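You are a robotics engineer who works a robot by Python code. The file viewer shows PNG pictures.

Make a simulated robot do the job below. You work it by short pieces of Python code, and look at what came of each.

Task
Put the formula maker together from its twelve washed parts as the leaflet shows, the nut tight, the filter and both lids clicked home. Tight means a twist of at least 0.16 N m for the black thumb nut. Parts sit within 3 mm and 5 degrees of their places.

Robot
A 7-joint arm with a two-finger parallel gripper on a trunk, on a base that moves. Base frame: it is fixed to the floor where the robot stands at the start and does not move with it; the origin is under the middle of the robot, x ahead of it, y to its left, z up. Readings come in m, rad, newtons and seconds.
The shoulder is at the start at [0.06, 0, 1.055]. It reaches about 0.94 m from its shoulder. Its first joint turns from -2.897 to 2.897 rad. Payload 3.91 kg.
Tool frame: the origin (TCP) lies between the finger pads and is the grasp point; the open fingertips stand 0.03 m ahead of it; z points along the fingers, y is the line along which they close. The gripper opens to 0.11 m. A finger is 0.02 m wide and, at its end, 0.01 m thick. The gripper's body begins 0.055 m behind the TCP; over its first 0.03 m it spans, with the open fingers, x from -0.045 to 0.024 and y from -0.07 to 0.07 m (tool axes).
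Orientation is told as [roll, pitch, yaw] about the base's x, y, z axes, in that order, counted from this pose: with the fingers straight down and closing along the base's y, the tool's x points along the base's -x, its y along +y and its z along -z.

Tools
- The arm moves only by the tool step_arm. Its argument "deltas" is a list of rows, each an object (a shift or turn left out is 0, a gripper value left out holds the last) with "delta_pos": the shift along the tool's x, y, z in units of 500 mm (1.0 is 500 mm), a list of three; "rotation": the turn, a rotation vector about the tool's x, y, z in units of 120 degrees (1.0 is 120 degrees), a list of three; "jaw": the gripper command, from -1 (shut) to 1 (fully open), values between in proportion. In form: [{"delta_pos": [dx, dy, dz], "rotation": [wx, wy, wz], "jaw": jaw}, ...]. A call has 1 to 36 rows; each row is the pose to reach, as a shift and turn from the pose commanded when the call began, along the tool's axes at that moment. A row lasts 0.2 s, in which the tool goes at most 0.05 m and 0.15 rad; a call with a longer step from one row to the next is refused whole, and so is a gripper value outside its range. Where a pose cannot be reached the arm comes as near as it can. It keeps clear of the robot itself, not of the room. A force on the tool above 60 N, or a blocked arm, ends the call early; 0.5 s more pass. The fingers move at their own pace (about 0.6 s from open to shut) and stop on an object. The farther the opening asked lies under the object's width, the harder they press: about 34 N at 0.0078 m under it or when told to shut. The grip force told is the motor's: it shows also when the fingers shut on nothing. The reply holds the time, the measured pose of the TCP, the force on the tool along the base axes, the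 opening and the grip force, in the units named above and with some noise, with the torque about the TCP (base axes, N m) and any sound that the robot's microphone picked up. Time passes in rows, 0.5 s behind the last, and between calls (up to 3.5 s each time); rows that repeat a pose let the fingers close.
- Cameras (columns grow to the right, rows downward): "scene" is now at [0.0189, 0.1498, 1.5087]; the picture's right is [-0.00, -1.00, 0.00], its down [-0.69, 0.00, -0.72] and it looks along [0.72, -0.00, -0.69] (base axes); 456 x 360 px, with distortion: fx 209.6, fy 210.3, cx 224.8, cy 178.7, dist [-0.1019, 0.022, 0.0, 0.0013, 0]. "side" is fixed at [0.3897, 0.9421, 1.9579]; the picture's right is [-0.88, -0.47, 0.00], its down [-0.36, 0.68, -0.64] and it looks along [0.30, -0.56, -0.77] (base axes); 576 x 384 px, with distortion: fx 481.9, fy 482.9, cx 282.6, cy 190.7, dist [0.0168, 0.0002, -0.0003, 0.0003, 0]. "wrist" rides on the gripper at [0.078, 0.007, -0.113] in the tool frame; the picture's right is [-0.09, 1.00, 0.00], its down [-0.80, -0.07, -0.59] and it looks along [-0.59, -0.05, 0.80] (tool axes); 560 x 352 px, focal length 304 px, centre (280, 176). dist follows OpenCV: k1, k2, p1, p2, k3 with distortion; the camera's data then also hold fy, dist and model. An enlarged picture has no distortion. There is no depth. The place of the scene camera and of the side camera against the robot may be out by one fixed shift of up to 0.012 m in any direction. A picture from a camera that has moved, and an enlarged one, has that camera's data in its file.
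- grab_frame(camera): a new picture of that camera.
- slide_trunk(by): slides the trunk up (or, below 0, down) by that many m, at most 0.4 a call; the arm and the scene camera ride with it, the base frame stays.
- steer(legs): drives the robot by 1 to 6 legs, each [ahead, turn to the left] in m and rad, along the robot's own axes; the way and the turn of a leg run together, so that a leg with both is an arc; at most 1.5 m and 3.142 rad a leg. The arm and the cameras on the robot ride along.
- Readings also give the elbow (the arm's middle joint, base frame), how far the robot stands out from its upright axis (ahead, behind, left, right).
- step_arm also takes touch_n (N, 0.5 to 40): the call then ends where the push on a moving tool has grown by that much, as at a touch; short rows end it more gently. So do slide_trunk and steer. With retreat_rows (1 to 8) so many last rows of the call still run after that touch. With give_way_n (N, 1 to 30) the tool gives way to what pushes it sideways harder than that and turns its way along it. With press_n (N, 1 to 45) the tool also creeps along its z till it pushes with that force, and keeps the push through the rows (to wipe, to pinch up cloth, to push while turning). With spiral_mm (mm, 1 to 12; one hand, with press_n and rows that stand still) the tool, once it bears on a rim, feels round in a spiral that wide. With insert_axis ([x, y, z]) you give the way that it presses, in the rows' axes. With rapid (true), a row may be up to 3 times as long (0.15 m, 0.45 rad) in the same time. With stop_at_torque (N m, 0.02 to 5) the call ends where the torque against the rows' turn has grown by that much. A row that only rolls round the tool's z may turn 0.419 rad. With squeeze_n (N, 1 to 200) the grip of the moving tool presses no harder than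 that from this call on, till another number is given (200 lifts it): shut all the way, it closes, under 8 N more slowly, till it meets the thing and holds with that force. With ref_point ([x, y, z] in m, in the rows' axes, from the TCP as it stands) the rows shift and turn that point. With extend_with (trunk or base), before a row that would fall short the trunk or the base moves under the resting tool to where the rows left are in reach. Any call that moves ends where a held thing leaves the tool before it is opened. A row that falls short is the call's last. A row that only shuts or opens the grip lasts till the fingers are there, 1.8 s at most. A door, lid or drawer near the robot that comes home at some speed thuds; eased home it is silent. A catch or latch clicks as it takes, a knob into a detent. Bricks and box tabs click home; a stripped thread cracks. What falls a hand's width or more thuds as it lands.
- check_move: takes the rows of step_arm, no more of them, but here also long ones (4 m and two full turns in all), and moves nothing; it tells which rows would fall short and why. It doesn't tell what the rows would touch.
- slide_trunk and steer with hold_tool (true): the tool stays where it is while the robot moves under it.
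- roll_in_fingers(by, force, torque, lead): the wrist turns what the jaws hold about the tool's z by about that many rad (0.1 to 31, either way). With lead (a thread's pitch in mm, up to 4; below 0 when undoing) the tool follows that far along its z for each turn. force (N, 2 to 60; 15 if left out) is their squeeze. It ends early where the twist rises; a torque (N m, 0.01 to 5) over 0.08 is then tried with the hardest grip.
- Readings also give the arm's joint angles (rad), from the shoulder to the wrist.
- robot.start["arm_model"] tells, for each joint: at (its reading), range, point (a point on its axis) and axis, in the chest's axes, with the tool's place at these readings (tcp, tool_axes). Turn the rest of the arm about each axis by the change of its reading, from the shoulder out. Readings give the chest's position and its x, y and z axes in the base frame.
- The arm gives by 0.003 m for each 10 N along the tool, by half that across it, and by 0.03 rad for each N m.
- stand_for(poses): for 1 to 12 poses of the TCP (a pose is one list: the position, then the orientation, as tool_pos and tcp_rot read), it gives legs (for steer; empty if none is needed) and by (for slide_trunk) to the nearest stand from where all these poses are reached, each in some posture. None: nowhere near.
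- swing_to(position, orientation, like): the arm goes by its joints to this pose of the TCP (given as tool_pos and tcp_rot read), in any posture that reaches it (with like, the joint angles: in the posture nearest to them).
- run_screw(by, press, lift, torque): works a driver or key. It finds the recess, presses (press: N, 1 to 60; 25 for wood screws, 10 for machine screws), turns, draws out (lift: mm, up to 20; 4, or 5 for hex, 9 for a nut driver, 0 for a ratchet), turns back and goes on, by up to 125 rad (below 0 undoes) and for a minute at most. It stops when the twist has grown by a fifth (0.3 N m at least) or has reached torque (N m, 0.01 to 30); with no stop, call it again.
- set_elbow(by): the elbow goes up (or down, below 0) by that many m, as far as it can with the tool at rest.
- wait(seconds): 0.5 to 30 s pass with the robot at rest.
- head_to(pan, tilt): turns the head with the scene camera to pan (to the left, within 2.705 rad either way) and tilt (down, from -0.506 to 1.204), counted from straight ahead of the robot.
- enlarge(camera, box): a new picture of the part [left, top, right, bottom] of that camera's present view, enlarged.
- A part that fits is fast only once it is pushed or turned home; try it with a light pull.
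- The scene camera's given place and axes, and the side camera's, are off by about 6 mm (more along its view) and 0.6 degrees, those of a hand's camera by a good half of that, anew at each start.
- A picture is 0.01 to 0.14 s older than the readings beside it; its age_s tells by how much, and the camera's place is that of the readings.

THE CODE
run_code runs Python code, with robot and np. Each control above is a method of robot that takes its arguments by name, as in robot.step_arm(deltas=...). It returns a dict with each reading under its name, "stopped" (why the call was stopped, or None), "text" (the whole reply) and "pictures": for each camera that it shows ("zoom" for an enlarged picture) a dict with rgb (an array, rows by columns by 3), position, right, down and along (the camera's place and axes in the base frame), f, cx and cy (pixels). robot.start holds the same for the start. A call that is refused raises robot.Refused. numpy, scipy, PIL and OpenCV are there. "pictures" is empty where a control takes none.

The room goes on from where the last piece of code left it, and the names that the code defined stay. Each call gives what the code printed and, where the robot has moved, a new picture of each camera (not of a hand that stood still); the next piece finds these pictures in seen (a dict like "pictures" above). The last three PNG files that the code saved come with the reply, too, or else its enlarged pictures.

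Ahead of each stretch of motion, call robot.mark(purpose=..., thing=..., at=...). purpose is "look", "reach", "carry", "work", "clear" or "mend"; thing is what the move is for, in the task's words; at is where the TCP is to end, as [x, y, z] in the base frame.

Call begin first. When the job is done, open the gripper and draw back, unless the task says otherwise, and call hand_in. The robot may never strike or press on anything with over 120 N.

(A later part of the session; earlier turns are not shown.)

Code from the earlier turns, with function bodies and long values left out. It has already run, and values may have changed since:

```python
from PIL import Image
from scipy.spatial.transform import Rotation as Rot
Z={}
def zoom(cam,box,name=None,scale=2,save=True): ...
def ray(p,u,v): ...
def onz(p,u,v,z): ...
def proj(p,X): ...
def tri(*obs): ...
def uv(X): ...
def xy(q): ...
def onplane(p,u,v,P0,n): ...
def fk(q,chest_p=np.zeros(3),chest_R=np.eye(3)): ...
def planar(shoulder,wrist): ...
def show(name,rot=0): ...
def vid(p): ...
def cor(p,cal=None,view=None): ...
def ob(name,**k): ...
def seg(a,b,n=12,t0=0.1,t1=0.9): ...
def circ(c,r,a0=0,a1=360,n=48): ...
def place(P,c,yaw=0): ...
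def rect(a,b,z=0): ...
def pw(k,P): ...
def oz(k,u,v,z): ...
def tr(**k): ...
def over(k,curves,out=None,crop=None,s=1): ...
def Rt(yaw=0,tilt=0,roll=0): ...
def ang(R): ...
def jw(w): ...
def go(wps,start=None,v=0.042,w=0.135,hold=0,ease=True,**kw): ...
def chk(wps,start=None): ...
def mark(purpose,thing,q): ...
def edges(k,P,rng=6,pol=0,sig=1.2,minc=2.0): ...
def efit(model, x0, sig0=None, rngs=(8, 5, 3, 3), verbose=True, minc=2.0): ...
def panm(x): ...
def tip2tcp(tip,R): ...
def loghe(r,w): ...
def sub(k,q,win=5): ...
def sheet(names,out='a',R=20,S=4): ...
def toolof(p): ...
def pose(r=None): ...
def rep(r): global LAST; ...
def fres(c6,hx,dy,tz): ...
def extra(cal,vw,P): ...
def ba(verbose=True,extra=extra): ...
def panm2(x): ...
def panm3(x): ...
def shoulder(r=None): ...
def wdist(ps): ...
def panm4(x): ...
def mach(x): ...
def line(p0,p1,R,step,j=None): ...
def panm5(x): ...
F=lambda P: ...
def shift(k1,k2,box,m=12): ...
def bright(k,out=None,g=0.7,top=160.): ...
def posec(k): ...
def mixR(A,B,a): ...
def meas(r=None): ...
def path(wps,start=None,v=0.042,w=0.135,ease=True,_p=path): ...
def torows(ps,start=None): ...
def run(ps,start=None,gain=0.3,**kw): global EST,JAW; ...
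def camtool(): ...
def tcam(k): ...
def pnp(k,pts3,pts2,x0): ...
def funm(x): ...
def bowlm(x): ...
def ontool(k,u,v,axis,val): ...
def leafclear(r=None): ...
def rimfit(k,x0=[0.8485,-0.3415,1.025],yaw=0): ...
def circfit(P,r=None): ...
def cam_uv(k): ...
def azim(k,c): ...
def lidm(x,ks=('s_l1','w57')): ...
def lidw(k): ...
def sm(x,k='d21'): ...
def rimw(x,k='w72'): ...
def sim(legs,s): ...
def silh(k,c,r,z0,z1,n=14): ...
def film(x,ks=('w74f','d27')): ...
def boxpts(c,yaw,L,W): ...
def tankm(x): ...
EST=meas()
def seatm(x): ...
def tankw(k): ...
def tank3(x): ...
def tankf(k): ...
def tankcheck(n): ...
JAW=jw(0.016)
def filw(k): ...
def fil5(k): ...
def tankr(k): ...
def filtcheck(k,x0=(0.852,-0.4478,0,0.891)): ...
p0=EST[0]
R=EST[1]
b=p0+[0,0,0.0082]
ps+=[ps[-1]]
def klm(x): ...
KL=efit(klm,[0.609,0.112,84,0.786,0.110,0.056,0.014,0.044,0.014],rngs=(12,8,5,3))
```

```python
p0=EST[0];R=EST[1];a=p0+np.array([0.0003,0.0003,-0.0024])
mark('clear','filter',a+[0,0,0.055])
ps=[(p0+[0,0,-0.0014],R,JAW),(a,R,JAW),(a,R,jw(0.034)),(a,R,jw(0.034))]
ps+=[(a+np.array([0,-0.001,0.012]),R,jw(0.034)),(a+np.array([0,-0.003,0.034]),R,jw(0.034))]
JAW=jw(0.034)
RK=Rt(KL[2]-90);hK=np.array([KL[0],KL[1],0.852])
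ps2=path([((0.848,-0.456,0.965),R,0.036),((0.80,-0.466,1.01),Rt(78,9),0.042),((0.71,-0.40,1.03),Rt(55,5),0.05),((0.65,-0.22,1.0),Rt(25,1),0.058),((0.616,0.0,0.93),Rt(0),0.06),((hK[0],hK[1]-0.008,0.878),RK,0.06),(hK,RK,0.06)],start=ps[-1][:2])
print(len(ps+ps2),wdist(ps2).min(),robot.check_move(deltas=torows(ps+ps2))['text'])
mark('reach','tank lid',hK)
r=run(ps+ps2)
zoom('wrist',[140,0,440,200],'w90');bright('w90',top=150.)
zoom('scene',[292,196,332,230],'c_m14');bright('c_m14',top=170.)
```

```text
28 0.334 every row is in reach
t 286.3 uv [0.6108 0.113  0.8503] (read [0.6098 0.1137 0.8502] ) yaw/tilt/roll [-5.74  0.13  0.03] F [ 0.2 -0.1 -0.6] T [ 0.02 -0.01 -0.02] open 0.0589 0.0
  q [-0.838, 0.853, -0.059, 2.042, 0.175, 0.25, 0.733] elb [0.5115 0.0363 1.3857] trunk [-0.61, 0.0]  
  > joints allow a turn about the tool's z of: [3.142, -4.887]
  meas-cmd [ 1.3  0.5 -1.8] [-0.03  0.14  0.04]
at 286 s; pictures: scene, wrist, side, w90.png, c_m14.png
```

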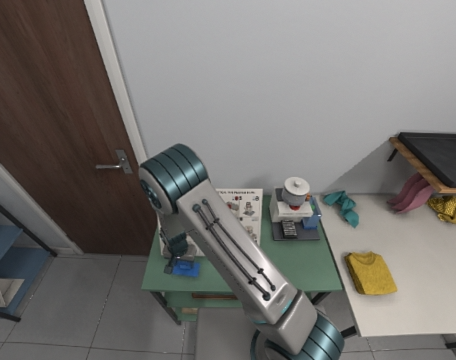

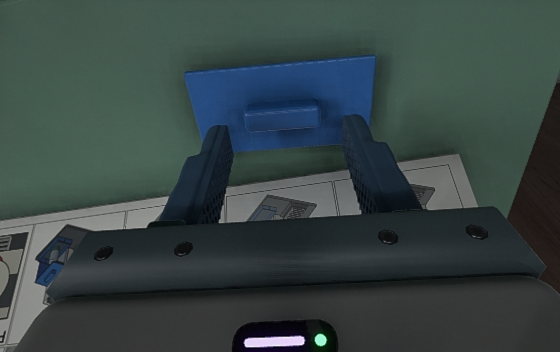

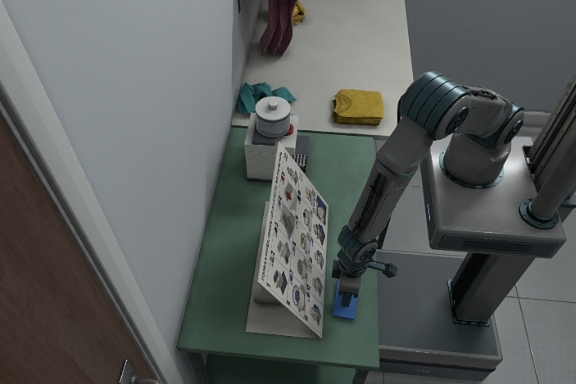

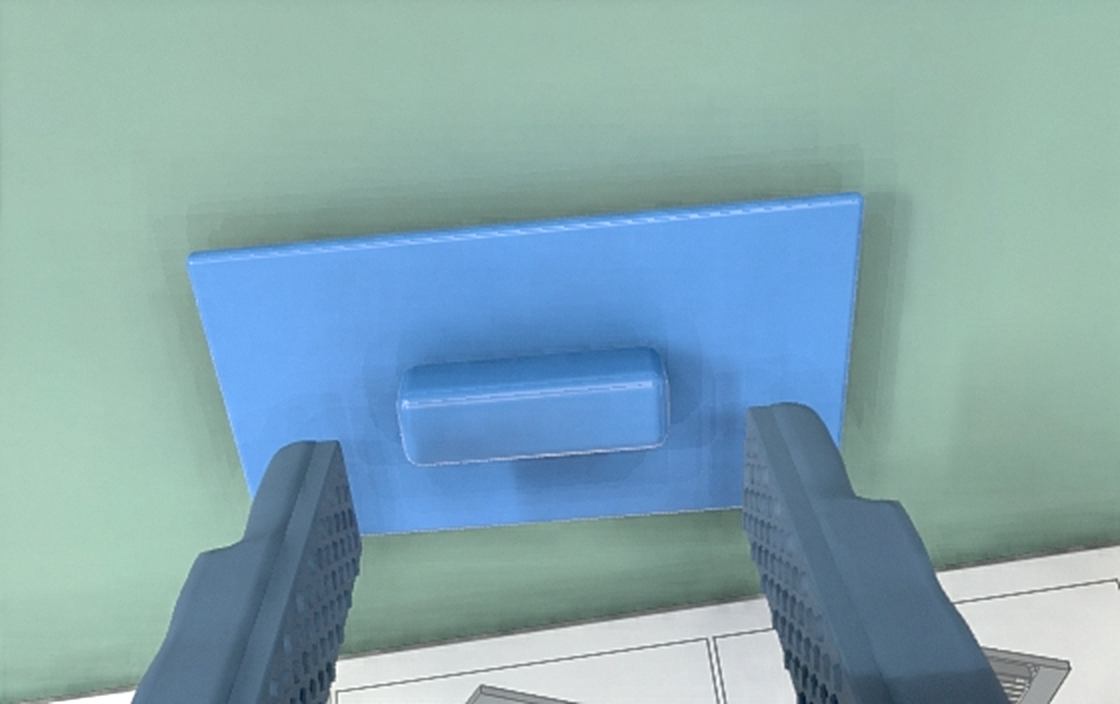

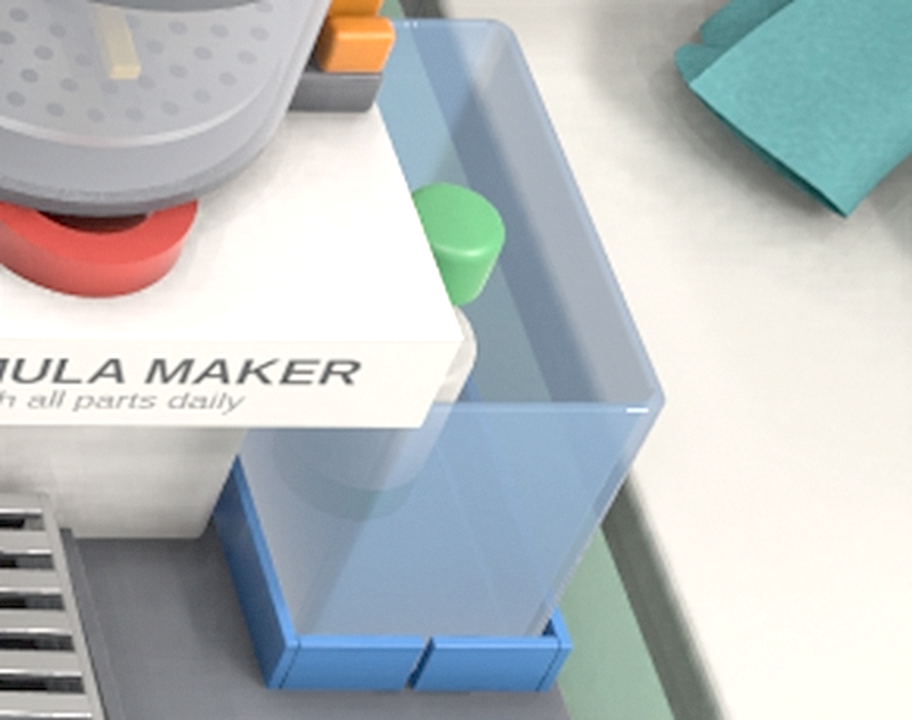

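```python
def klw(k):
    def m(x):
        Rr=Rot.from_euler('xyz',[x[4],x[5],x[3]],degrees=True).as_matrix();c=np.array(x[:3]);f=lambda P:np.asarray(P,float)@Rr.T+c
        # local: x along the long axis (tool +y), y toward the camera; origin at the plate's top centre
        return [(k,f(seg([-.055,.028,-.0032],[.055,.028,-.0032],30,0.05,0.95))),(k,f(seg([-.055,-.028,-0.0003],[.055,-.028,-0.0003],16,0.28,0.72))),
                (k,f(seg([-.055,.028,-0.0006],[-.055,-.028,-0.0006],14,0.08,0.7))),(k,f(seg([.055,.028,-0.0006],[.055,-.028,-0.0006],14,0.08,0.65))),(k,f(seg([-.022,-.007,0.0135],[.022,-.007,0.0135],12,0.2,0.8)))]
    return m
x=efit(klw('w90'),[KL[0],KL[1],0.788,KL[2],0,0],sig0=[1,1,1,10,0.05,0.05],rngs=(14,10,6,4,3))
over('w90',[m[1] for m in klw('w90')(x)])
pt,Rtl=toolof(Z['w90']);rel=x[:3]-pt;print(rel,x[3]-90-ang(Rtl)[0],ang(EST[1]))
```

```text
fit [ 0.6109  0.111   0.7874 84.3011  0.0011  0.0008] n 75 med 0.62 [('w90', 26, -1.2), ('w90', 7, 1.8), ('w90', 14, -0.3), ('w90', 12, 0.3), ('w90', 10, 1.4)]
[ 0.     -0.0019 -0.0629] 0.041813057347368954 [-5.722   0.0425  0.0121]
at 286 s; pictures: w90.png
```

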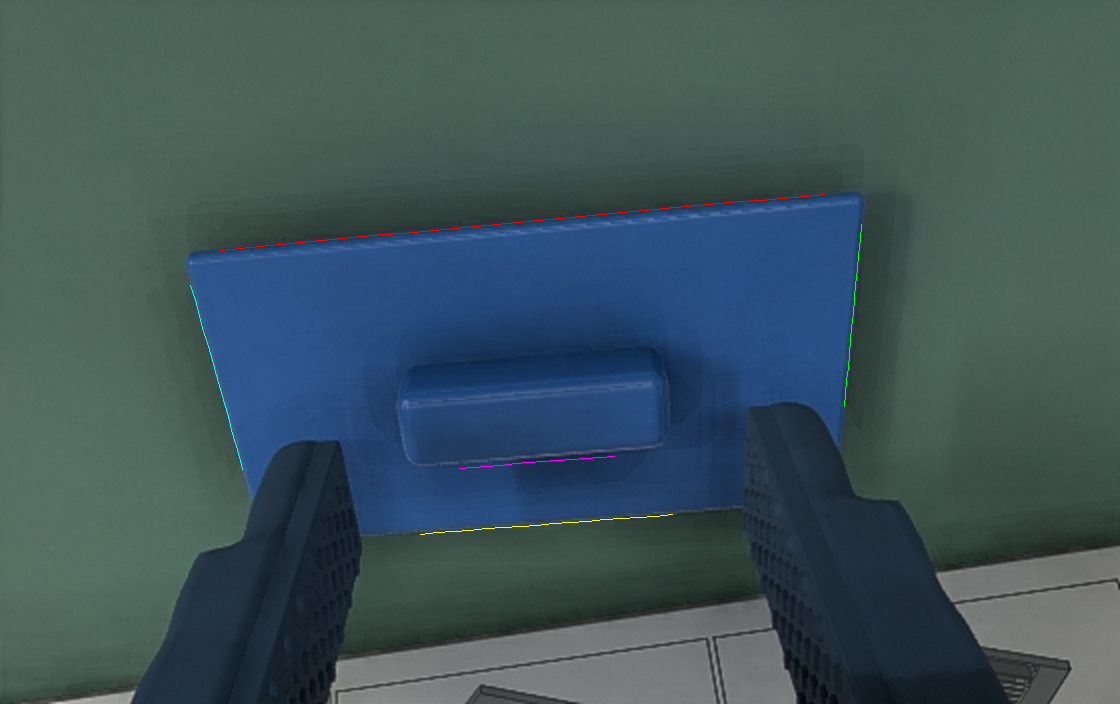

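```python
g=EST[0]+np.array([-0.0002,-0.0019,-0.0297]);R=Rt(-5.7)
mark('reach','tank lid',g)
ps=path([(g,R,0.055)],v=0.015);ps+=[ps[-1],(g,R,-1.0)]
r=run(ps,squeeze_n=30)
zoom('wrist',[140,10,440,210],'w91');bright('w91',top=150.)
```

```text
t 288.0 uv [0.6095 0.1114 0.8219] (read [0.6087 0.1126 0.8223] ) yaw/tilt/roll [-5.69  0.21  0.  ] F [ 0.6 -0.6  1.1] T [ 0.07  0.06 -0.05] open 0.0439 22.0
  q [-0.824, 0.927, -0.044, 2.021, 0.178, 0.194, 0.724] elb [0.5262 0.045  1.3638] trunk [-0.61, 0.0]  
  > mean force: [0.42, -0.31, 0.86]
  > joints allow a turn about the tool's z of: [3.142, -5.061]
  meas-cmd [-0.1  0.9  0.3] [-0.01  0.2   0.04]
at 288 s; pictures: scene, wrist, side, w91.png
```

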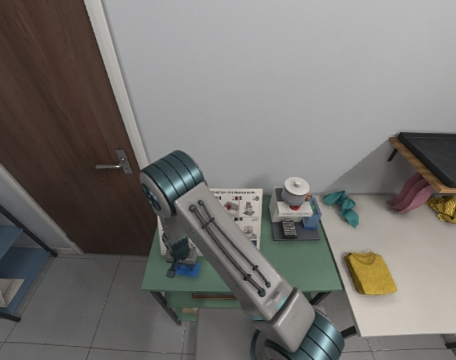

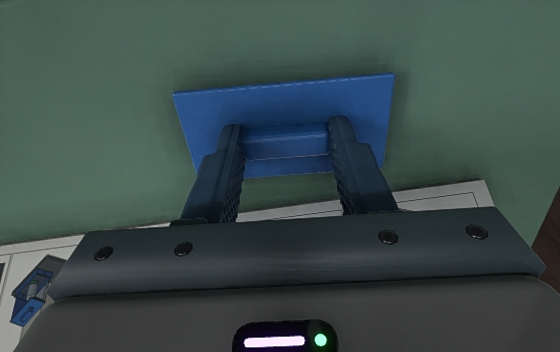

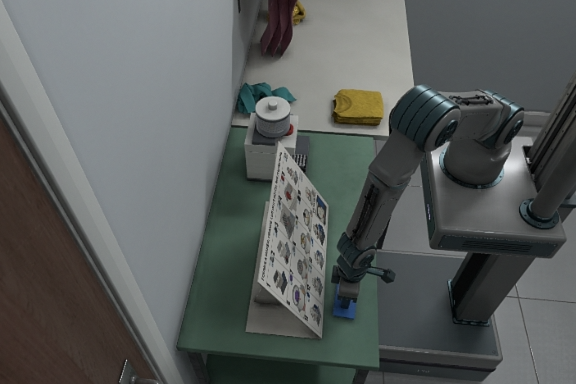

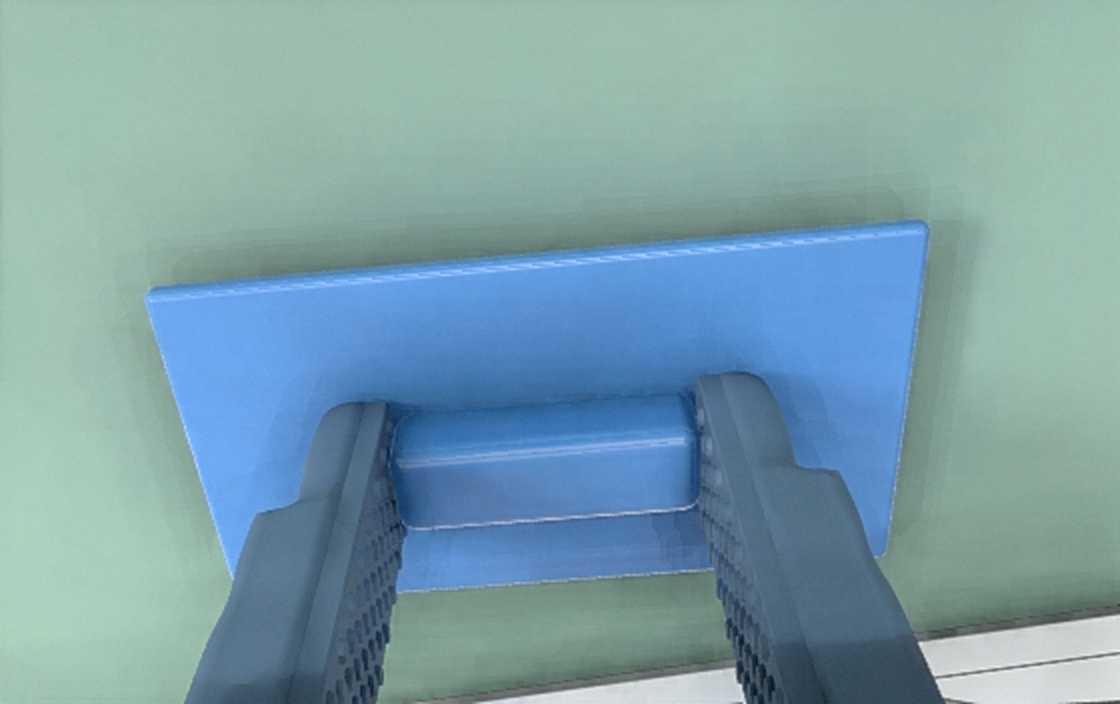

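```python
x=efit(klw('w91'),[0.6095,0.1105,0.788,84.3,0,0],sig0=[1,1,1,10,0.3,0.3],rngs=(14,10,6,4,3))
pt,Rtl=toolof(Z['w91']);KREL=(Rtl.T@(x[:3]-pt),Rtl.T@Rot.from_euler('xyz',[x[4],x[5],x[3]],degrees=True).as_matrix());print(KREL[0],x[3]-90-ang(Rtl)[0])
over('w91',[m[1] for m in klw('w91')(x)])
RQ=Rt(90-(x[3]-90-ang(Rtl)[0]));tg=np.array([0.8512,-0.4472,0.912])-RQ@KREL[0];print(tg,ang(RQ))
p0=EST[0];R1=EST[1]
wps=[((p0[0],p0[1],0.855),R1,0.0),((0.615,0.0,0.94),Rt(6),0.0),((0.645,-0.22,1.0),Rt(36),0.0),((0.70,-0.42,1.02),Rt(68),0.0),((0.79,-0.475,1.0),Rt(88),0.0),((0.846,-0.457,0.97),RQ,0.0),(tg,RQ,0.0)]
ps=path(wps);ps+=[ps[-1]];print(len(ps),wdist(ps).min(),robot.check_move(deltas=torows(ps))['text'])
mark('carry','tank lid',tg)
r=run(ps)
zoom('wrist',[140,0,440,200],'w92');bright('w92',top=150.)
zoom('scene',[290,180,345,230],'c_m15');bright('c_m15',top=170.)
```

```text
fit [ 0.6106  0.111   0.7886 84.297   1.579   0.0078] n 71 med 0.37 [('w91', 21, -0.1), ('w91', 16, 0.2), ('w91', 14, -0.2), ('w91', 14, 0.2), ('w91', 0, None)]
[-0.0009 -0.0003  0.0333] -0.01692749945023131
[ 0.8509 -0.4481  0.9453] [90.0169 -0.      0.    ]
23 0.334 every row is in reach
t 292.8 uv [ 0.8506 -0.448   0.9452] (read [ 0.8514 -0.4465  0.9441] ) yaw/tilt/roll [89.93 -0.11  0.06] F [-1.1  0.4 -0.3] T [ 0.01 -0.05  0.  ] open 0.0438 30.1
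  q [0.639, 0.944, 0.33, 1.422, -0.367, 0.836, -1.756] elb [ 0.5754 -0.3813  1.3558] trunk [-0.61, 0.0]  
  > joints allow a turn about the tool's z of: [5.585, -1.571]
  meas-cmd [ 0.1  0.9 -0.6] [-0.11 -0.13  0.09]
at 293 s; pictures: scene, wrist, side, w91.png, w92.png, c_m15.png
```

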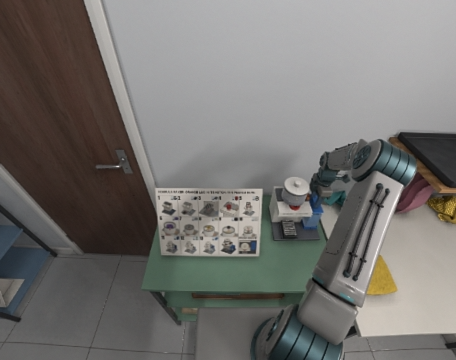

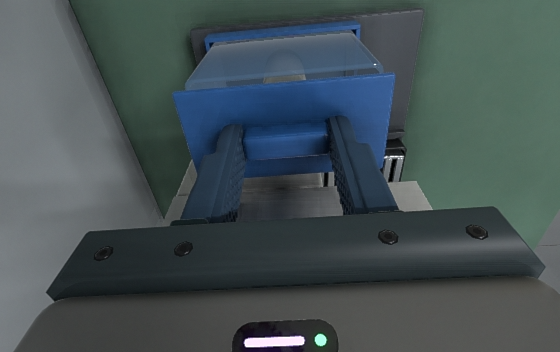

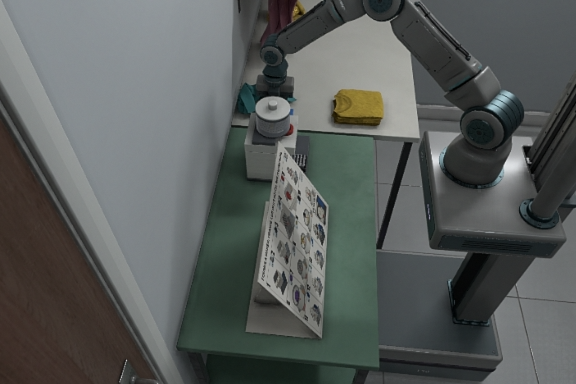

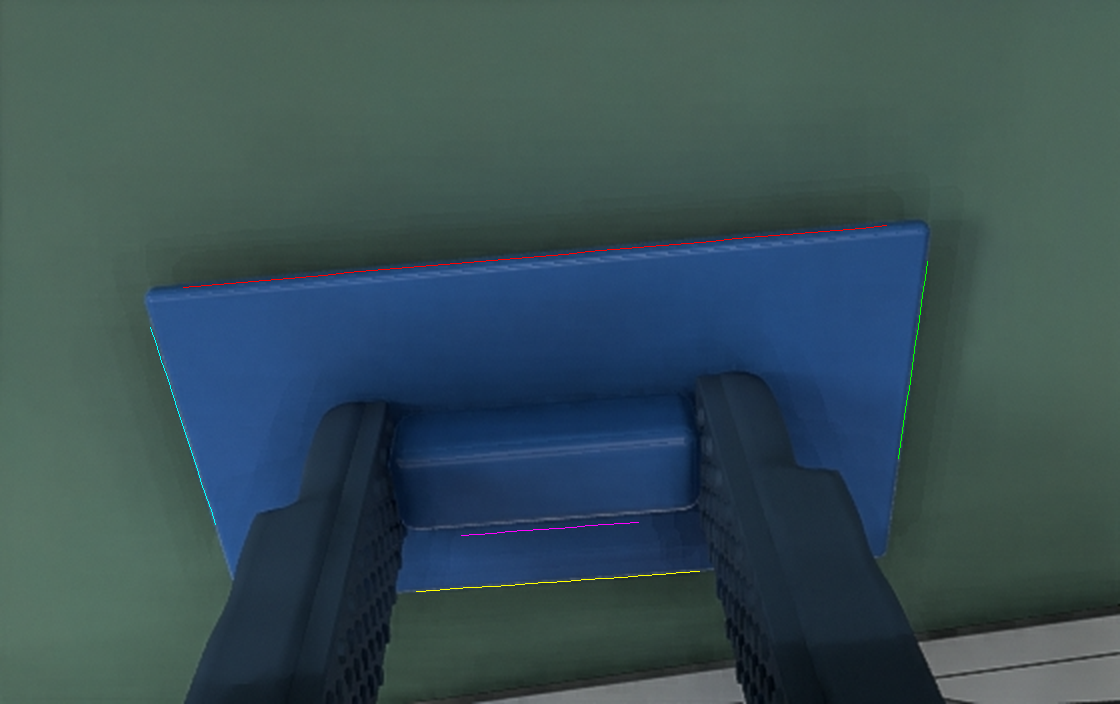

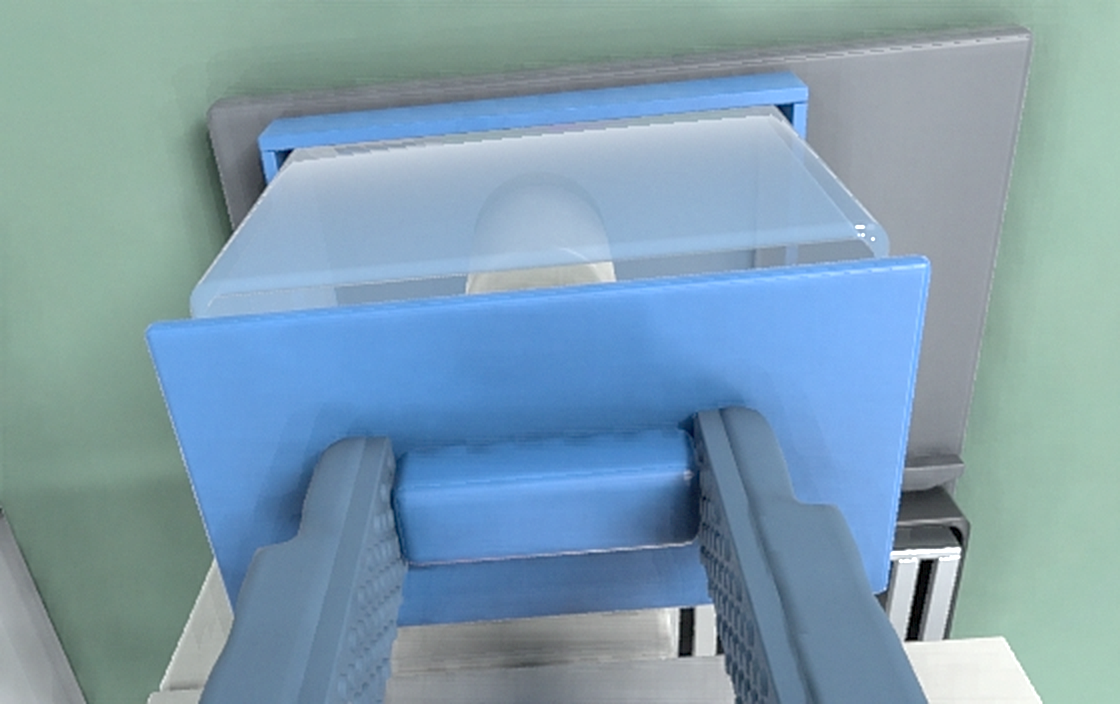

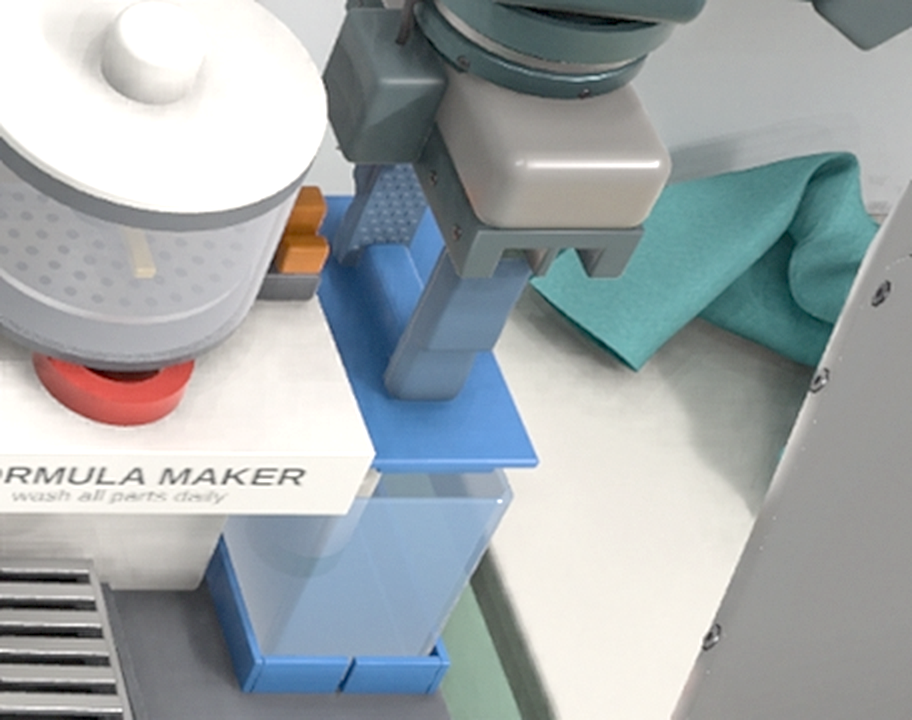

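```python
def klw2(k):
    def m(x):
        u,v,z,yaw,W=x;Rr=Rot.from_euler('z',yaw,degrees=True).as_matrix();c=np.array(x[:3]);f=lambda P:np.asarray(P,float)@Rr.T+c;w=W/2
        return [(k,f(seg([-.055,w,-.0032],[.055,w,-.0032],30,0.05,0.95))),(k,f(seg([-.055,-w,-0.0003],[.055,-w,-0.0003],16,0.28,0.72))),
                (k,f(seg([-.055,w,-0.0006],[-.055,-w,-0.0006],14,0.08,0.7))),(k,f(seg([.055,w,-0.0006],[.055,-w,-0.0006],14,0.08,0.65)))]
    return m
x=efit(klw2('w91'),[0.6106,0.111,0.7886,84.3,0.056],rngs=(8,5,3))
pt,Rtl=toolof(Z['w91']);KREL=(Rtl.T@(x[:3]-pt),Rtl.T@Rot.from_euler('z',x[3],degrees=True).as_matrix());print(KREL[0],ang(Rtl))
def lidcheck(k):
    pt,Rtl=toolof(Z[k]);c=pt+Rtl@KREL[0];e=Rot.from_matrix(Rtl@KREL[1]).as_euler('xyz',degrees=True);print('lid',c,e)
    def tm(x):
        u,v,yaw,zt=x;T=boxpts([u,v,zt],yaw,0.110,0.056);I=boxpts([u,v,zt],yaw,0.104,0.050)
        return [(k,seg(T['br'],T['bl'],6,0.07,0.12)),(k,seg(T['fr'],T['fl'],6,0.07,0.12)),(k,seg(I['fr'],I['br'],30,0.05,0.95))]
    xt=efit(tm,[0.851,-0.4465,0,0.891],sig0=[1,1,1,0.001],rngs=(10,6,4,3),minc=1.0)
    T=boxpts([xt[0],xt[1],xt[3]],xt[2],0.110,0.056);lp=np.array([T[q] for q in('fr','br','bl','fl','fr')])
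    Lp=np.array([[-.055,-.028,0],[.055,-.028,0],[.055,.028,0],[-.055,.028,0],[-.055,-.028,0]])@(Rtl@KREL[1]).T+c
    over(k,[m[1] for m in tm(xt)]+[lp,Lp]);print('tank-lid',xt[:2]-c[:2],xt[3]-c[2],xt[2]-(e[2]%180 if e[2]%180<90 else e[2]%180-180))
    return lp,Lp
lp,Lp=lidcheck('w92')
zoom('scene',[304,198,324,218],'c_m16',save=False);bright('c_m16',top=150.);Z['c_m16']['rgb']=np.array(Image.open('c_m16.png'));over('c_m16',[lp,Lp])
```

```text
fit [ 0.6106  0.111   0.7889 84.358   0.0543] n 76 med 0.27 [('w91', 27, -0.1), ('w91', 16, 0.0), ('w91', 14, -0.0), ('w91', 14, 0.0)]
[-0.001  -0.0003  0.033 ] [-5.6861  0.2117  0.0027]
lid [ 0.8509 -0.4471  0.9122] [  0.3244  -0.0534 179.9692]
fit [ 0.8507 -0.4478 -0.4872  0.891 ] n 39 med 0.54 [('w92', 6, -0.0), ('w92', 5, 0.0), ('w92', 24, 0.1)]
tank-lid [-0.0002 -0.0006] -0.02118422028555711 -0.4564591923188282
at 293 s; pictures: w92.png, c_m16.png
```

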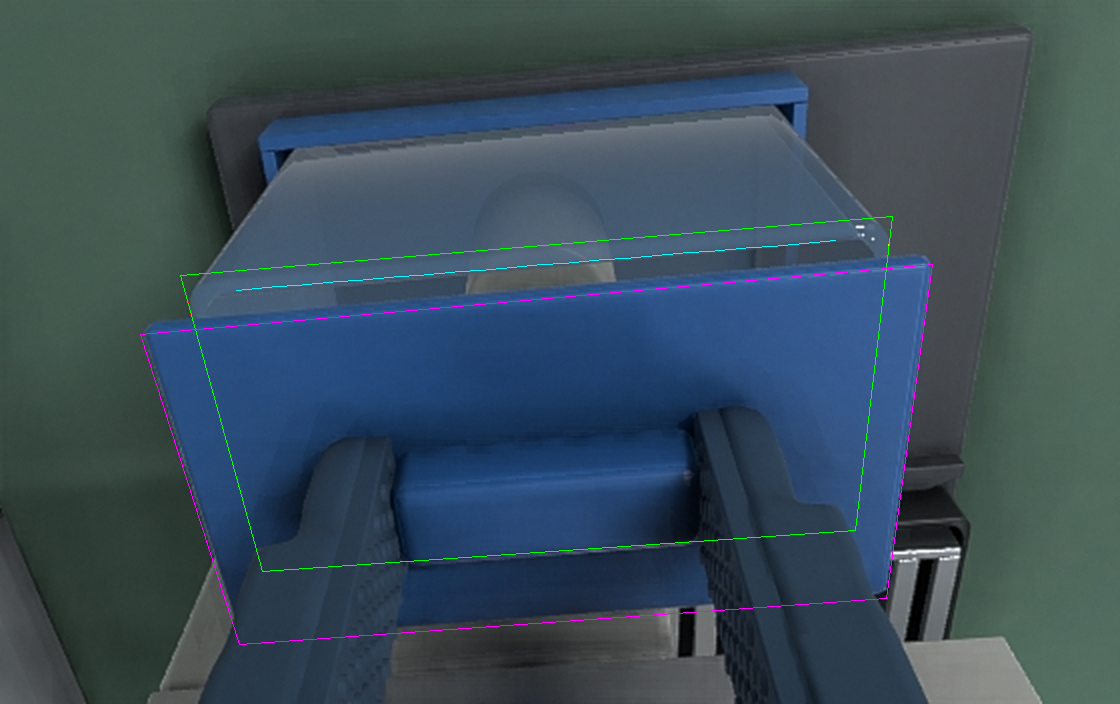

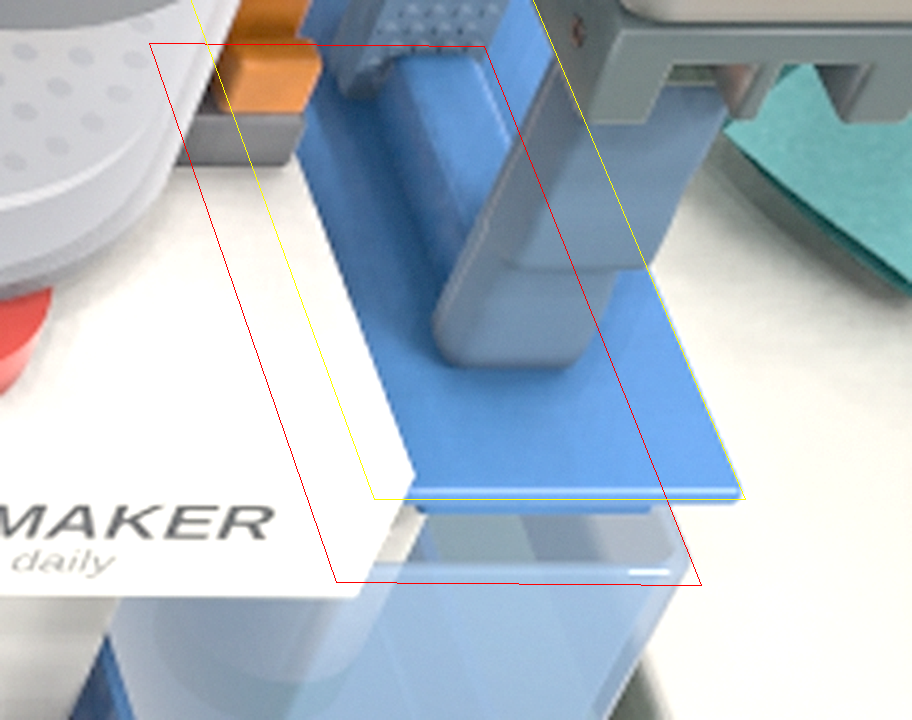

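```python
x90=efit(klw2('w90'),[0.6109,0.111,0.7874,84.3,0.056],rngs=(8,5,3))
x92=efit(klw2('w92'),[0.8509,-0.4471,0.9122,179.97,0.0543],rngs=(8,5,3))
zoom('wrist',[165,50,245,105],'w92l',save=False);zoom('wrist',[325,45,405,100],'w92r',save=False)
for k in('w92l','w92r'):
    bright(k,top=140.);Z[k+'c']=dict(Z[k]);Z[k+'c']['rgb']=np.array(Image.open(k+'.png'))
    I=boxpts([0.8507,-0.4478,0.891],-0.49,0.104,0.050);li=np.array([I[q] for q in('fr','br','bl','fl','fr')])
    over(k+'c',[lp,Lp,li,Lp-[0,0,0.004]],out=k)
```

```text
fit [ 0.611   0.111   0.7876 84.1077  0.0545] n 71 med 0.24 [('w90', 24, -0.1), ('w90', 16, 0.0), ('w90', 14, -0.0), ('w90', 12, -0.0)]
fit [  0.8509  -0.4474   0.9123 179.8329   0.0538] n 71 med 0.17 [('w92', 22, 0.0), ('w92', 16, -0.0), ('w92', 14, 0.0), ('w92', 14, -0.0)]
at 293 s; pictures: w92l.png, w92r.png
```

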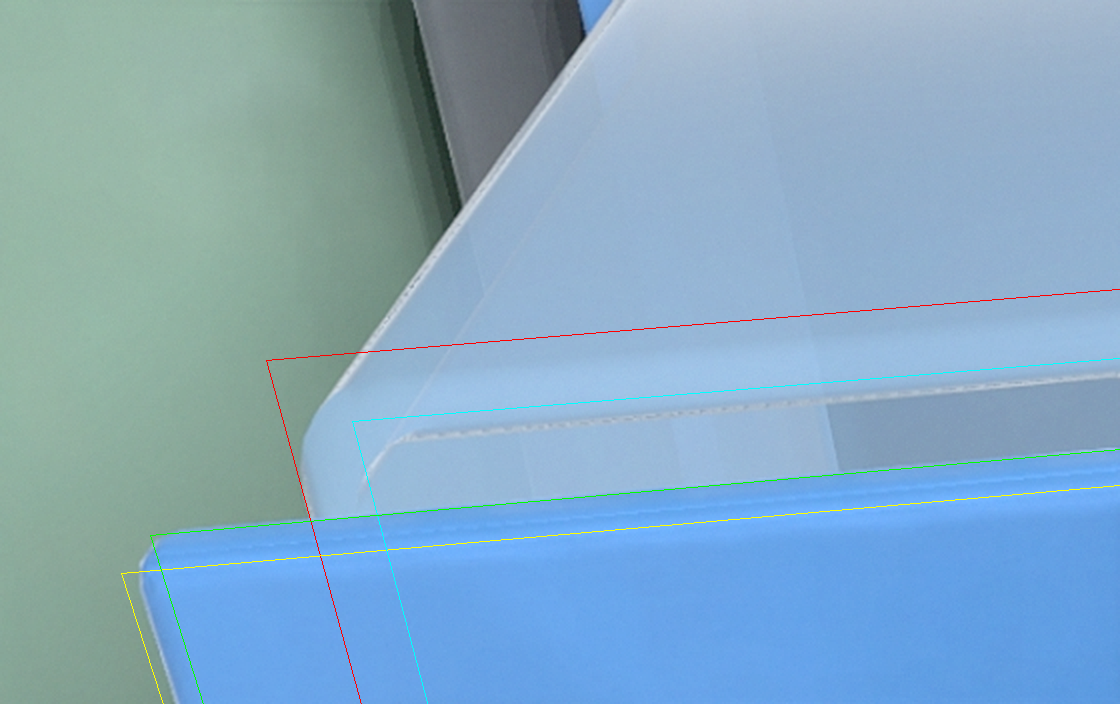

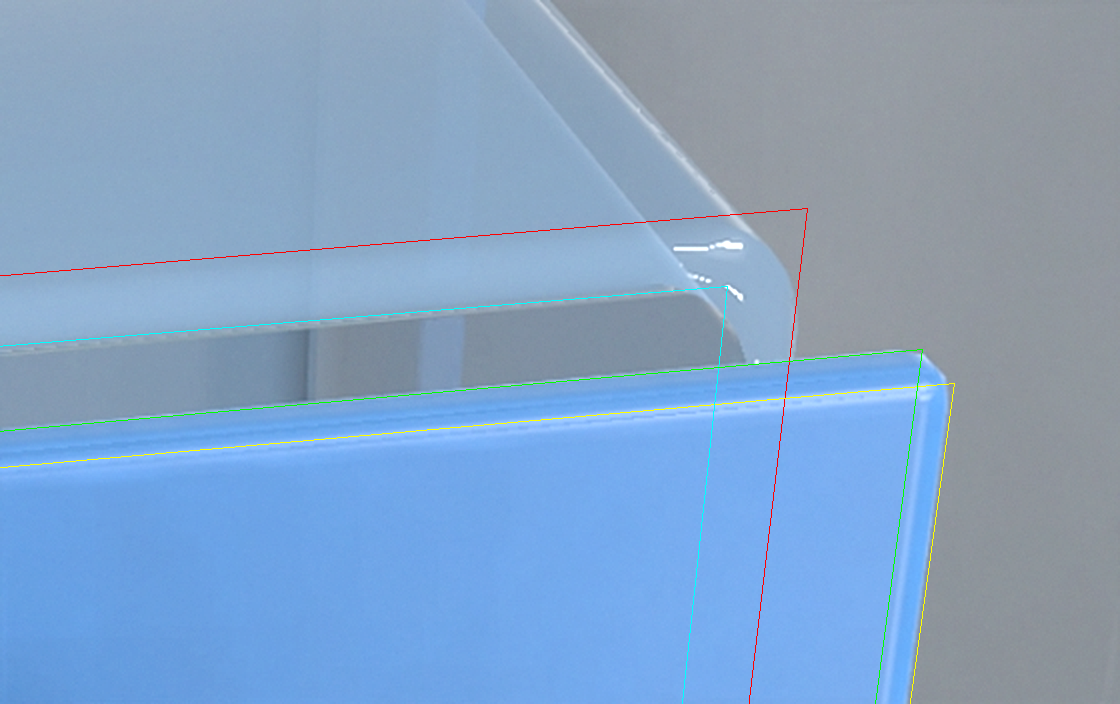

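```python
p0=EST[0];R=EST[1];a=p0+np.array([-0.0001,0.0,-0.006]);b=a+[0,0,-0.0115]
mark('carry','tank lid',b)
r=run(line(p0,a,R,0.003)+line(a,b,R,0.0015),touch_n=4);print(p0-EST[0])
zoom('wrist',[140,0,440,200],'w93');bright('w93',top=150.)
zoom('scene',[304,198,324,218],'c_m17');bright('c_m17',top=150.)
```

```text
t 295.1 uv [ 0.8502 -0.4474  0.9351] (read [ 0.8512 -0.4484  0.9357] ) yaw/tilt/roll [89.92 -0.26  0.17] F [-0.5 -0.2  0.9] T [-0.04  0.07 -0.04] open 0.0438 30.5
  q [0.637, 0.962, 0.325, 1.417, -0.37, 0.824, -1.754] elb [ 0.5794 -0.3772  1.3535] trunk [-0.61, 0.0] STOP: stopped in row 9: the force on the tool changed by as much as was asked; the commanded pose now lies on the row's line, as far along as the tool got
  > joints allow a turn about the tool's z of: [5.585, -1.571]
  > stopped in row 9: the force on the tool changed by as much as was asked; the commanded pose now lies on the row's line, as far along as the tool got
[0.0002 0.     0.0097]
at 295 s; pictures: scene, wrist, side, w93.png, c_m17.png
```

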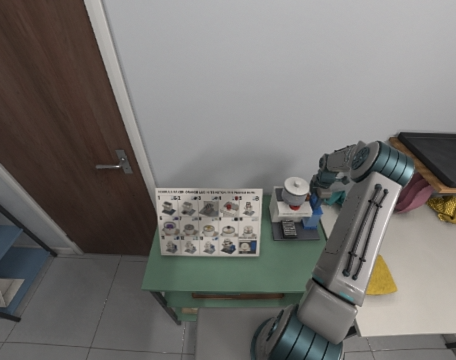

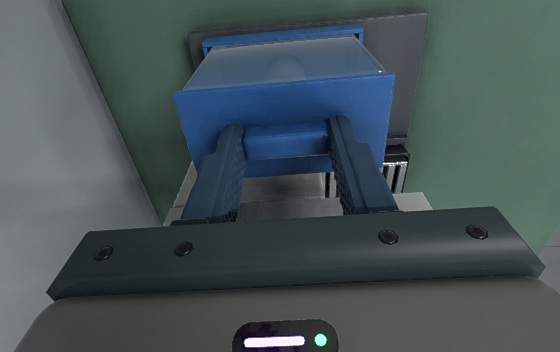

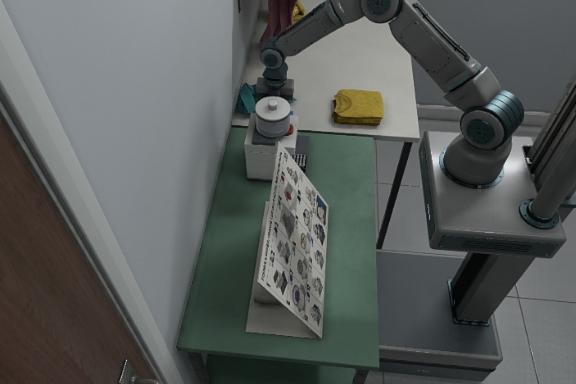

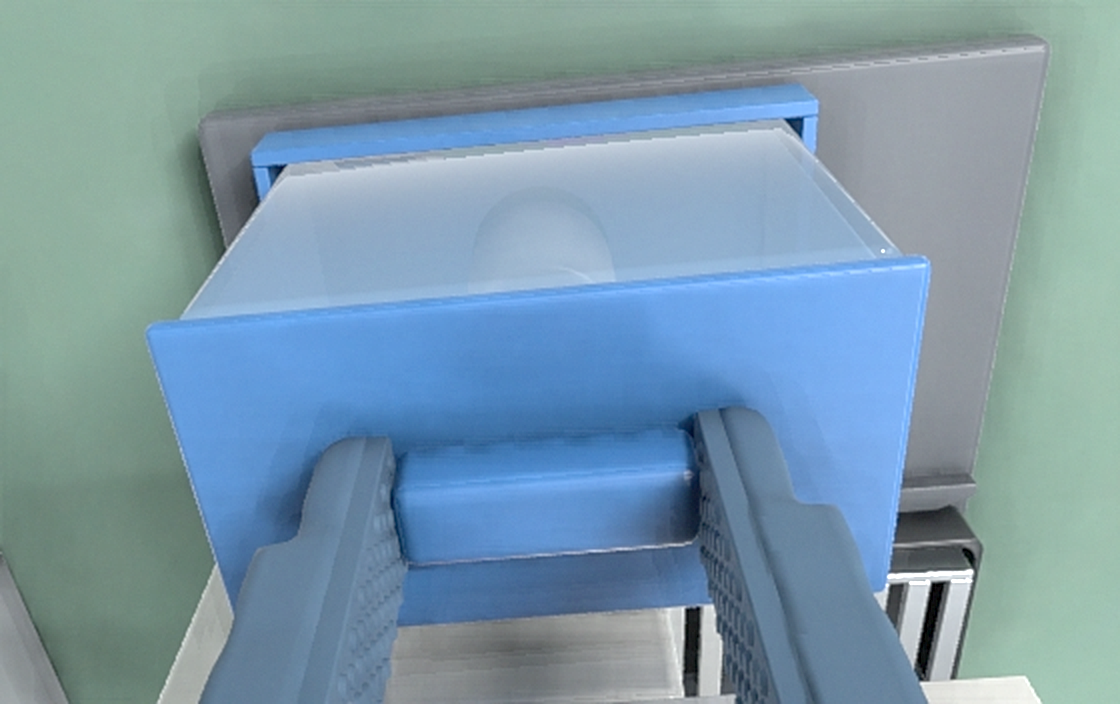

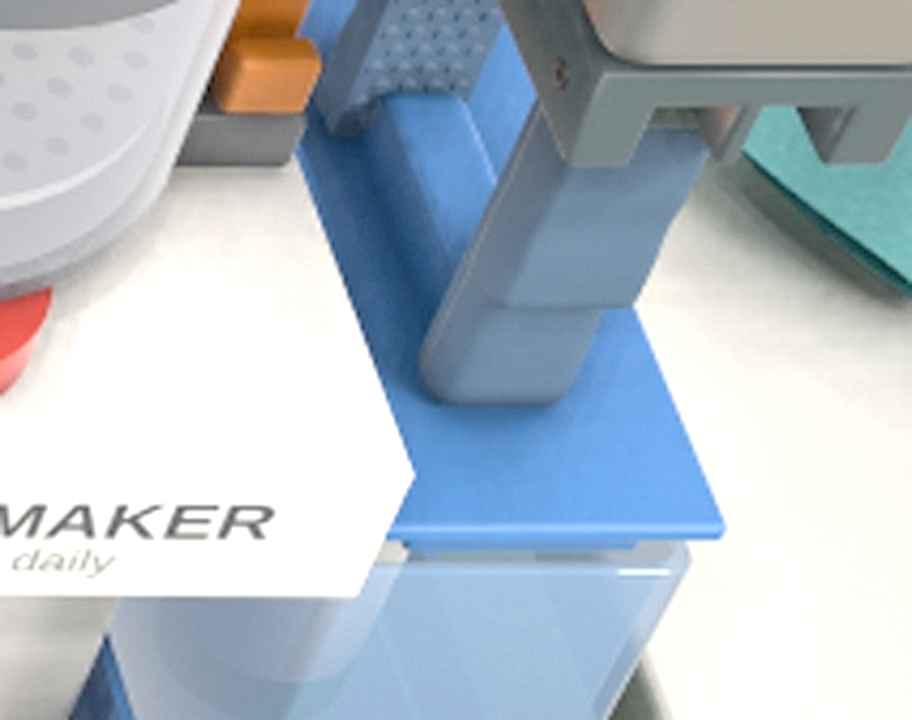

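```python
def framefit(k,x0=(0.8515,-0.448,-0.3,0.808)):
    def fm(x):
        u,v,yaw,zt=x;T=boxpts([u,v,zt],yaw,0.118,0.064);B=boxpts([u,v,zt-0.017],yaw,0.118,0.064)
        return [(k,seg(B['fr'],B['br'],30,0.05,0.95)),(k,seg(T['br'],T['bl'],8,0.03,0.2)),(k,seg(T['fr'],T['fl'],8,0.03,0.16)),(k,seg(T['br'],B['br'],6,0.1,0.9)),(k,seg(T['fr'],B['fr'],6,0.1,0.9))]
    x=efit(fm,x0,rngs=(10,6,4,3));over(k,[m[1] for m in fm(x)],crop=(150,40,950,340),s=1,out=k+'f')
    pt,Rtl=toolof(Z[k]);c=pt+Rtl@KREL[0];print(k,'lid-frame',c-np.array([x[0],x[1],x[3]]),ang(Rtl));return x
a92=framefit('w92');a93=framefit('w93')
print(shift('c_m16','c_m17',(600,470,760,520)))
for k,q in(('c_m16',(741,489)),('c_m17',(724,523))):
    print(k,[oz(k,*q,z) for z in(0.9122,0.9045,0.9022)])
print('tank inner front',oz('c_m17',500,564,0.891),'c_m16',oz('c_m16',500,564,0.891))
zoom('scene',[311,209,321,217],'c_m18');bright('c_m18',top=150.)
```

```text
fit [ 0.8506 -0.4467 -0.3373  0.8094] n 60 med 0.24 [('w92', 30, -0.2), ('w92', 6, -0.4), ('w92', 8, 0.3), ('w92', 6, -0.5), ('w92', 6, 0.5)]
w92 lid-frame [ 0.0003 -0.0005  0.1028] [89.9252 -0.1128  0.0559]
fit [ 0.8511 -0.4477  0.1071  0.8036] n 49 med 0.52 [('w93', 29, 0.0), ('w93', 7, 0.0), ('w93', 5, -0.1), ('w93', 1, 3.4), ('w93', 3, -2.3)]
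w93 lid-frame [-0.0006  0.0011  0.0985] [89.9249 -0.2596  0.1691]
[-12.      12.       0.5756]
c_m16 [array([ 0.7979, -0.4752,  0.9122]), array([ 0.8037, -0.4797,  0.9045]), array([ 0.8054, -0.4811,  0.9022])]
c_m17 [array([ 0.7916, -0.4703,  0.9122]), array([ 0.7973, -0.4748,  0.9045]), array([ 0.799 , -0.4761,  0.9022])]
tank inner front [ 0.7995 -0.4454  0.891 ] c_m16 [ 0.7995 -0.4455  0.891 ]
at 295 s; pictures: w92f.png, w93f.png, c_m18.png
```

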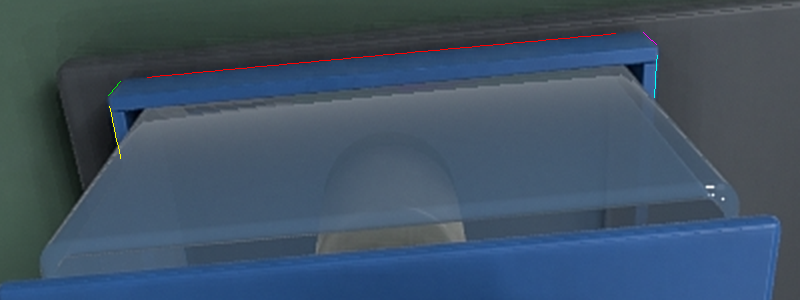

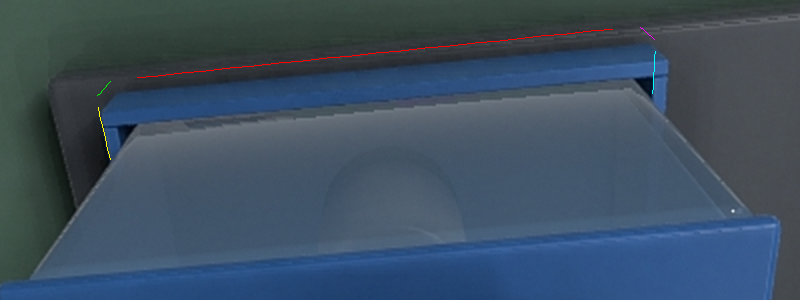

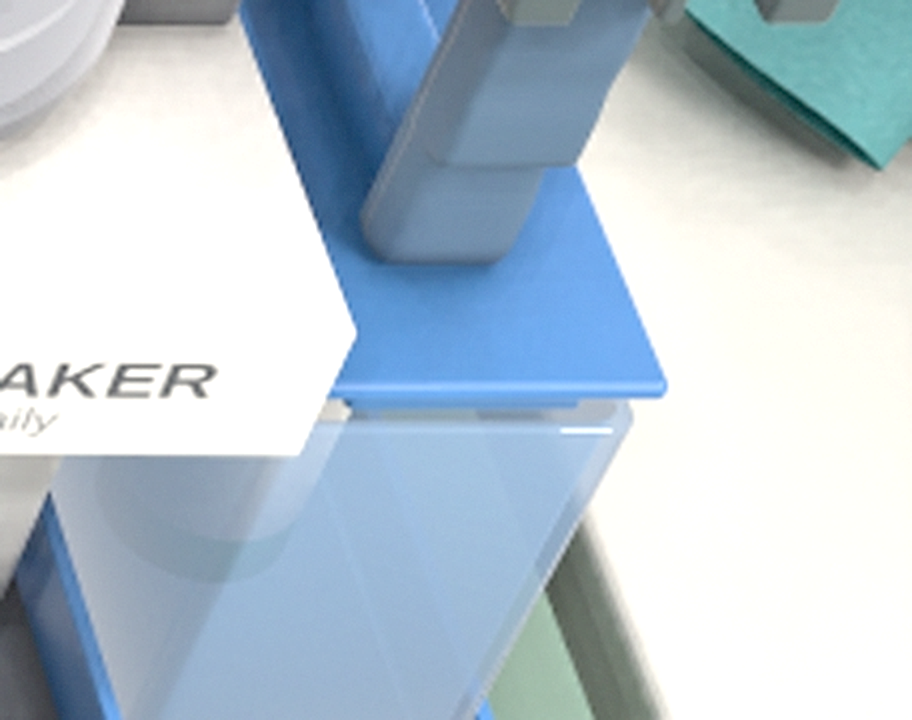

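```python
a93=framefit('w93',x0=(0.8505,-0.4455,-0.3,0.8094))
def cornersil(k,x,rc):
    u,v,yaw,zt=x;C=boxpts([u,v,0],yaw,0.110-2*rc,0.056-2*rc);o=[]
    for nm,s in(('br',-1),('fr',1)):
        c=C[nm];a=np.radians(azim(k,c));d=np.linalg.norm(cam_uv(k)[:2]-c[:2]);t=a-s*np.arccos(rc/d)
        o.append((k,np.c_[np.full(20,c[0]+rc*np.cos(t)),np.full(20,c[1]+rc*np.sin(t)),np.linspace(zt-0.07,zt-0.006,20)]))
    return o
zoom('wrist',[165,35,245,105],'w93l',save=False);zoom('wrist',[325,25,405,100],'w93r',save=False)
y=efit(lambda x:cornersil('w92',[x[0],-0.4473,-0.13,0.891],x[1]),[0.8506,0.005],rngs=(8,5,3))
y2=efit(lambda x:cornersil('w93',[x[0],x[1],-0.13,0.891],y[1]),[0.8506,-0.4465],rngs=(8,5,3))
over('w93',[m[1] for m in cornersil('w93',[y2[0],y2[1],-0.13,0.891],y[1])])
pt,Rtl=toolof(Z['w93']);print('lid',pt+Rtl@KREL[0])
g=robot.grab_frame(camera='wrist');print([k for k in g.keys()],g['text'])
```

```text
fit [ 0.8498 -0.4456 -0.3195  0.809 ] n 60 med 0.26 [('w93', 30, -0.2), ('w93', 6, -0.4), ('w93', 8, 0.3), ('w93', 6, -0.6), ('w93', 6, 0.5)]
w93 lid-frame [ 0.0006 -0.001   0.0931] [89.9249 -0.2596  0.1691]
fit [0.8506 0.0049] n 41 med 0.22 [('w92', 20, 0.0), ('w92', 19, -0.0)]
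fit [ 0.8498 -0.4461] n 42 med 0.2 [('w93', 20, 0.0), ('w93', 20, -0.0)]
lid [ 0.8504 -0.4466  0.9021]
['stopped', 'text', 'taken', 'pictures'] taken
at 295 s; pictures: w93f.png, w93.png
```

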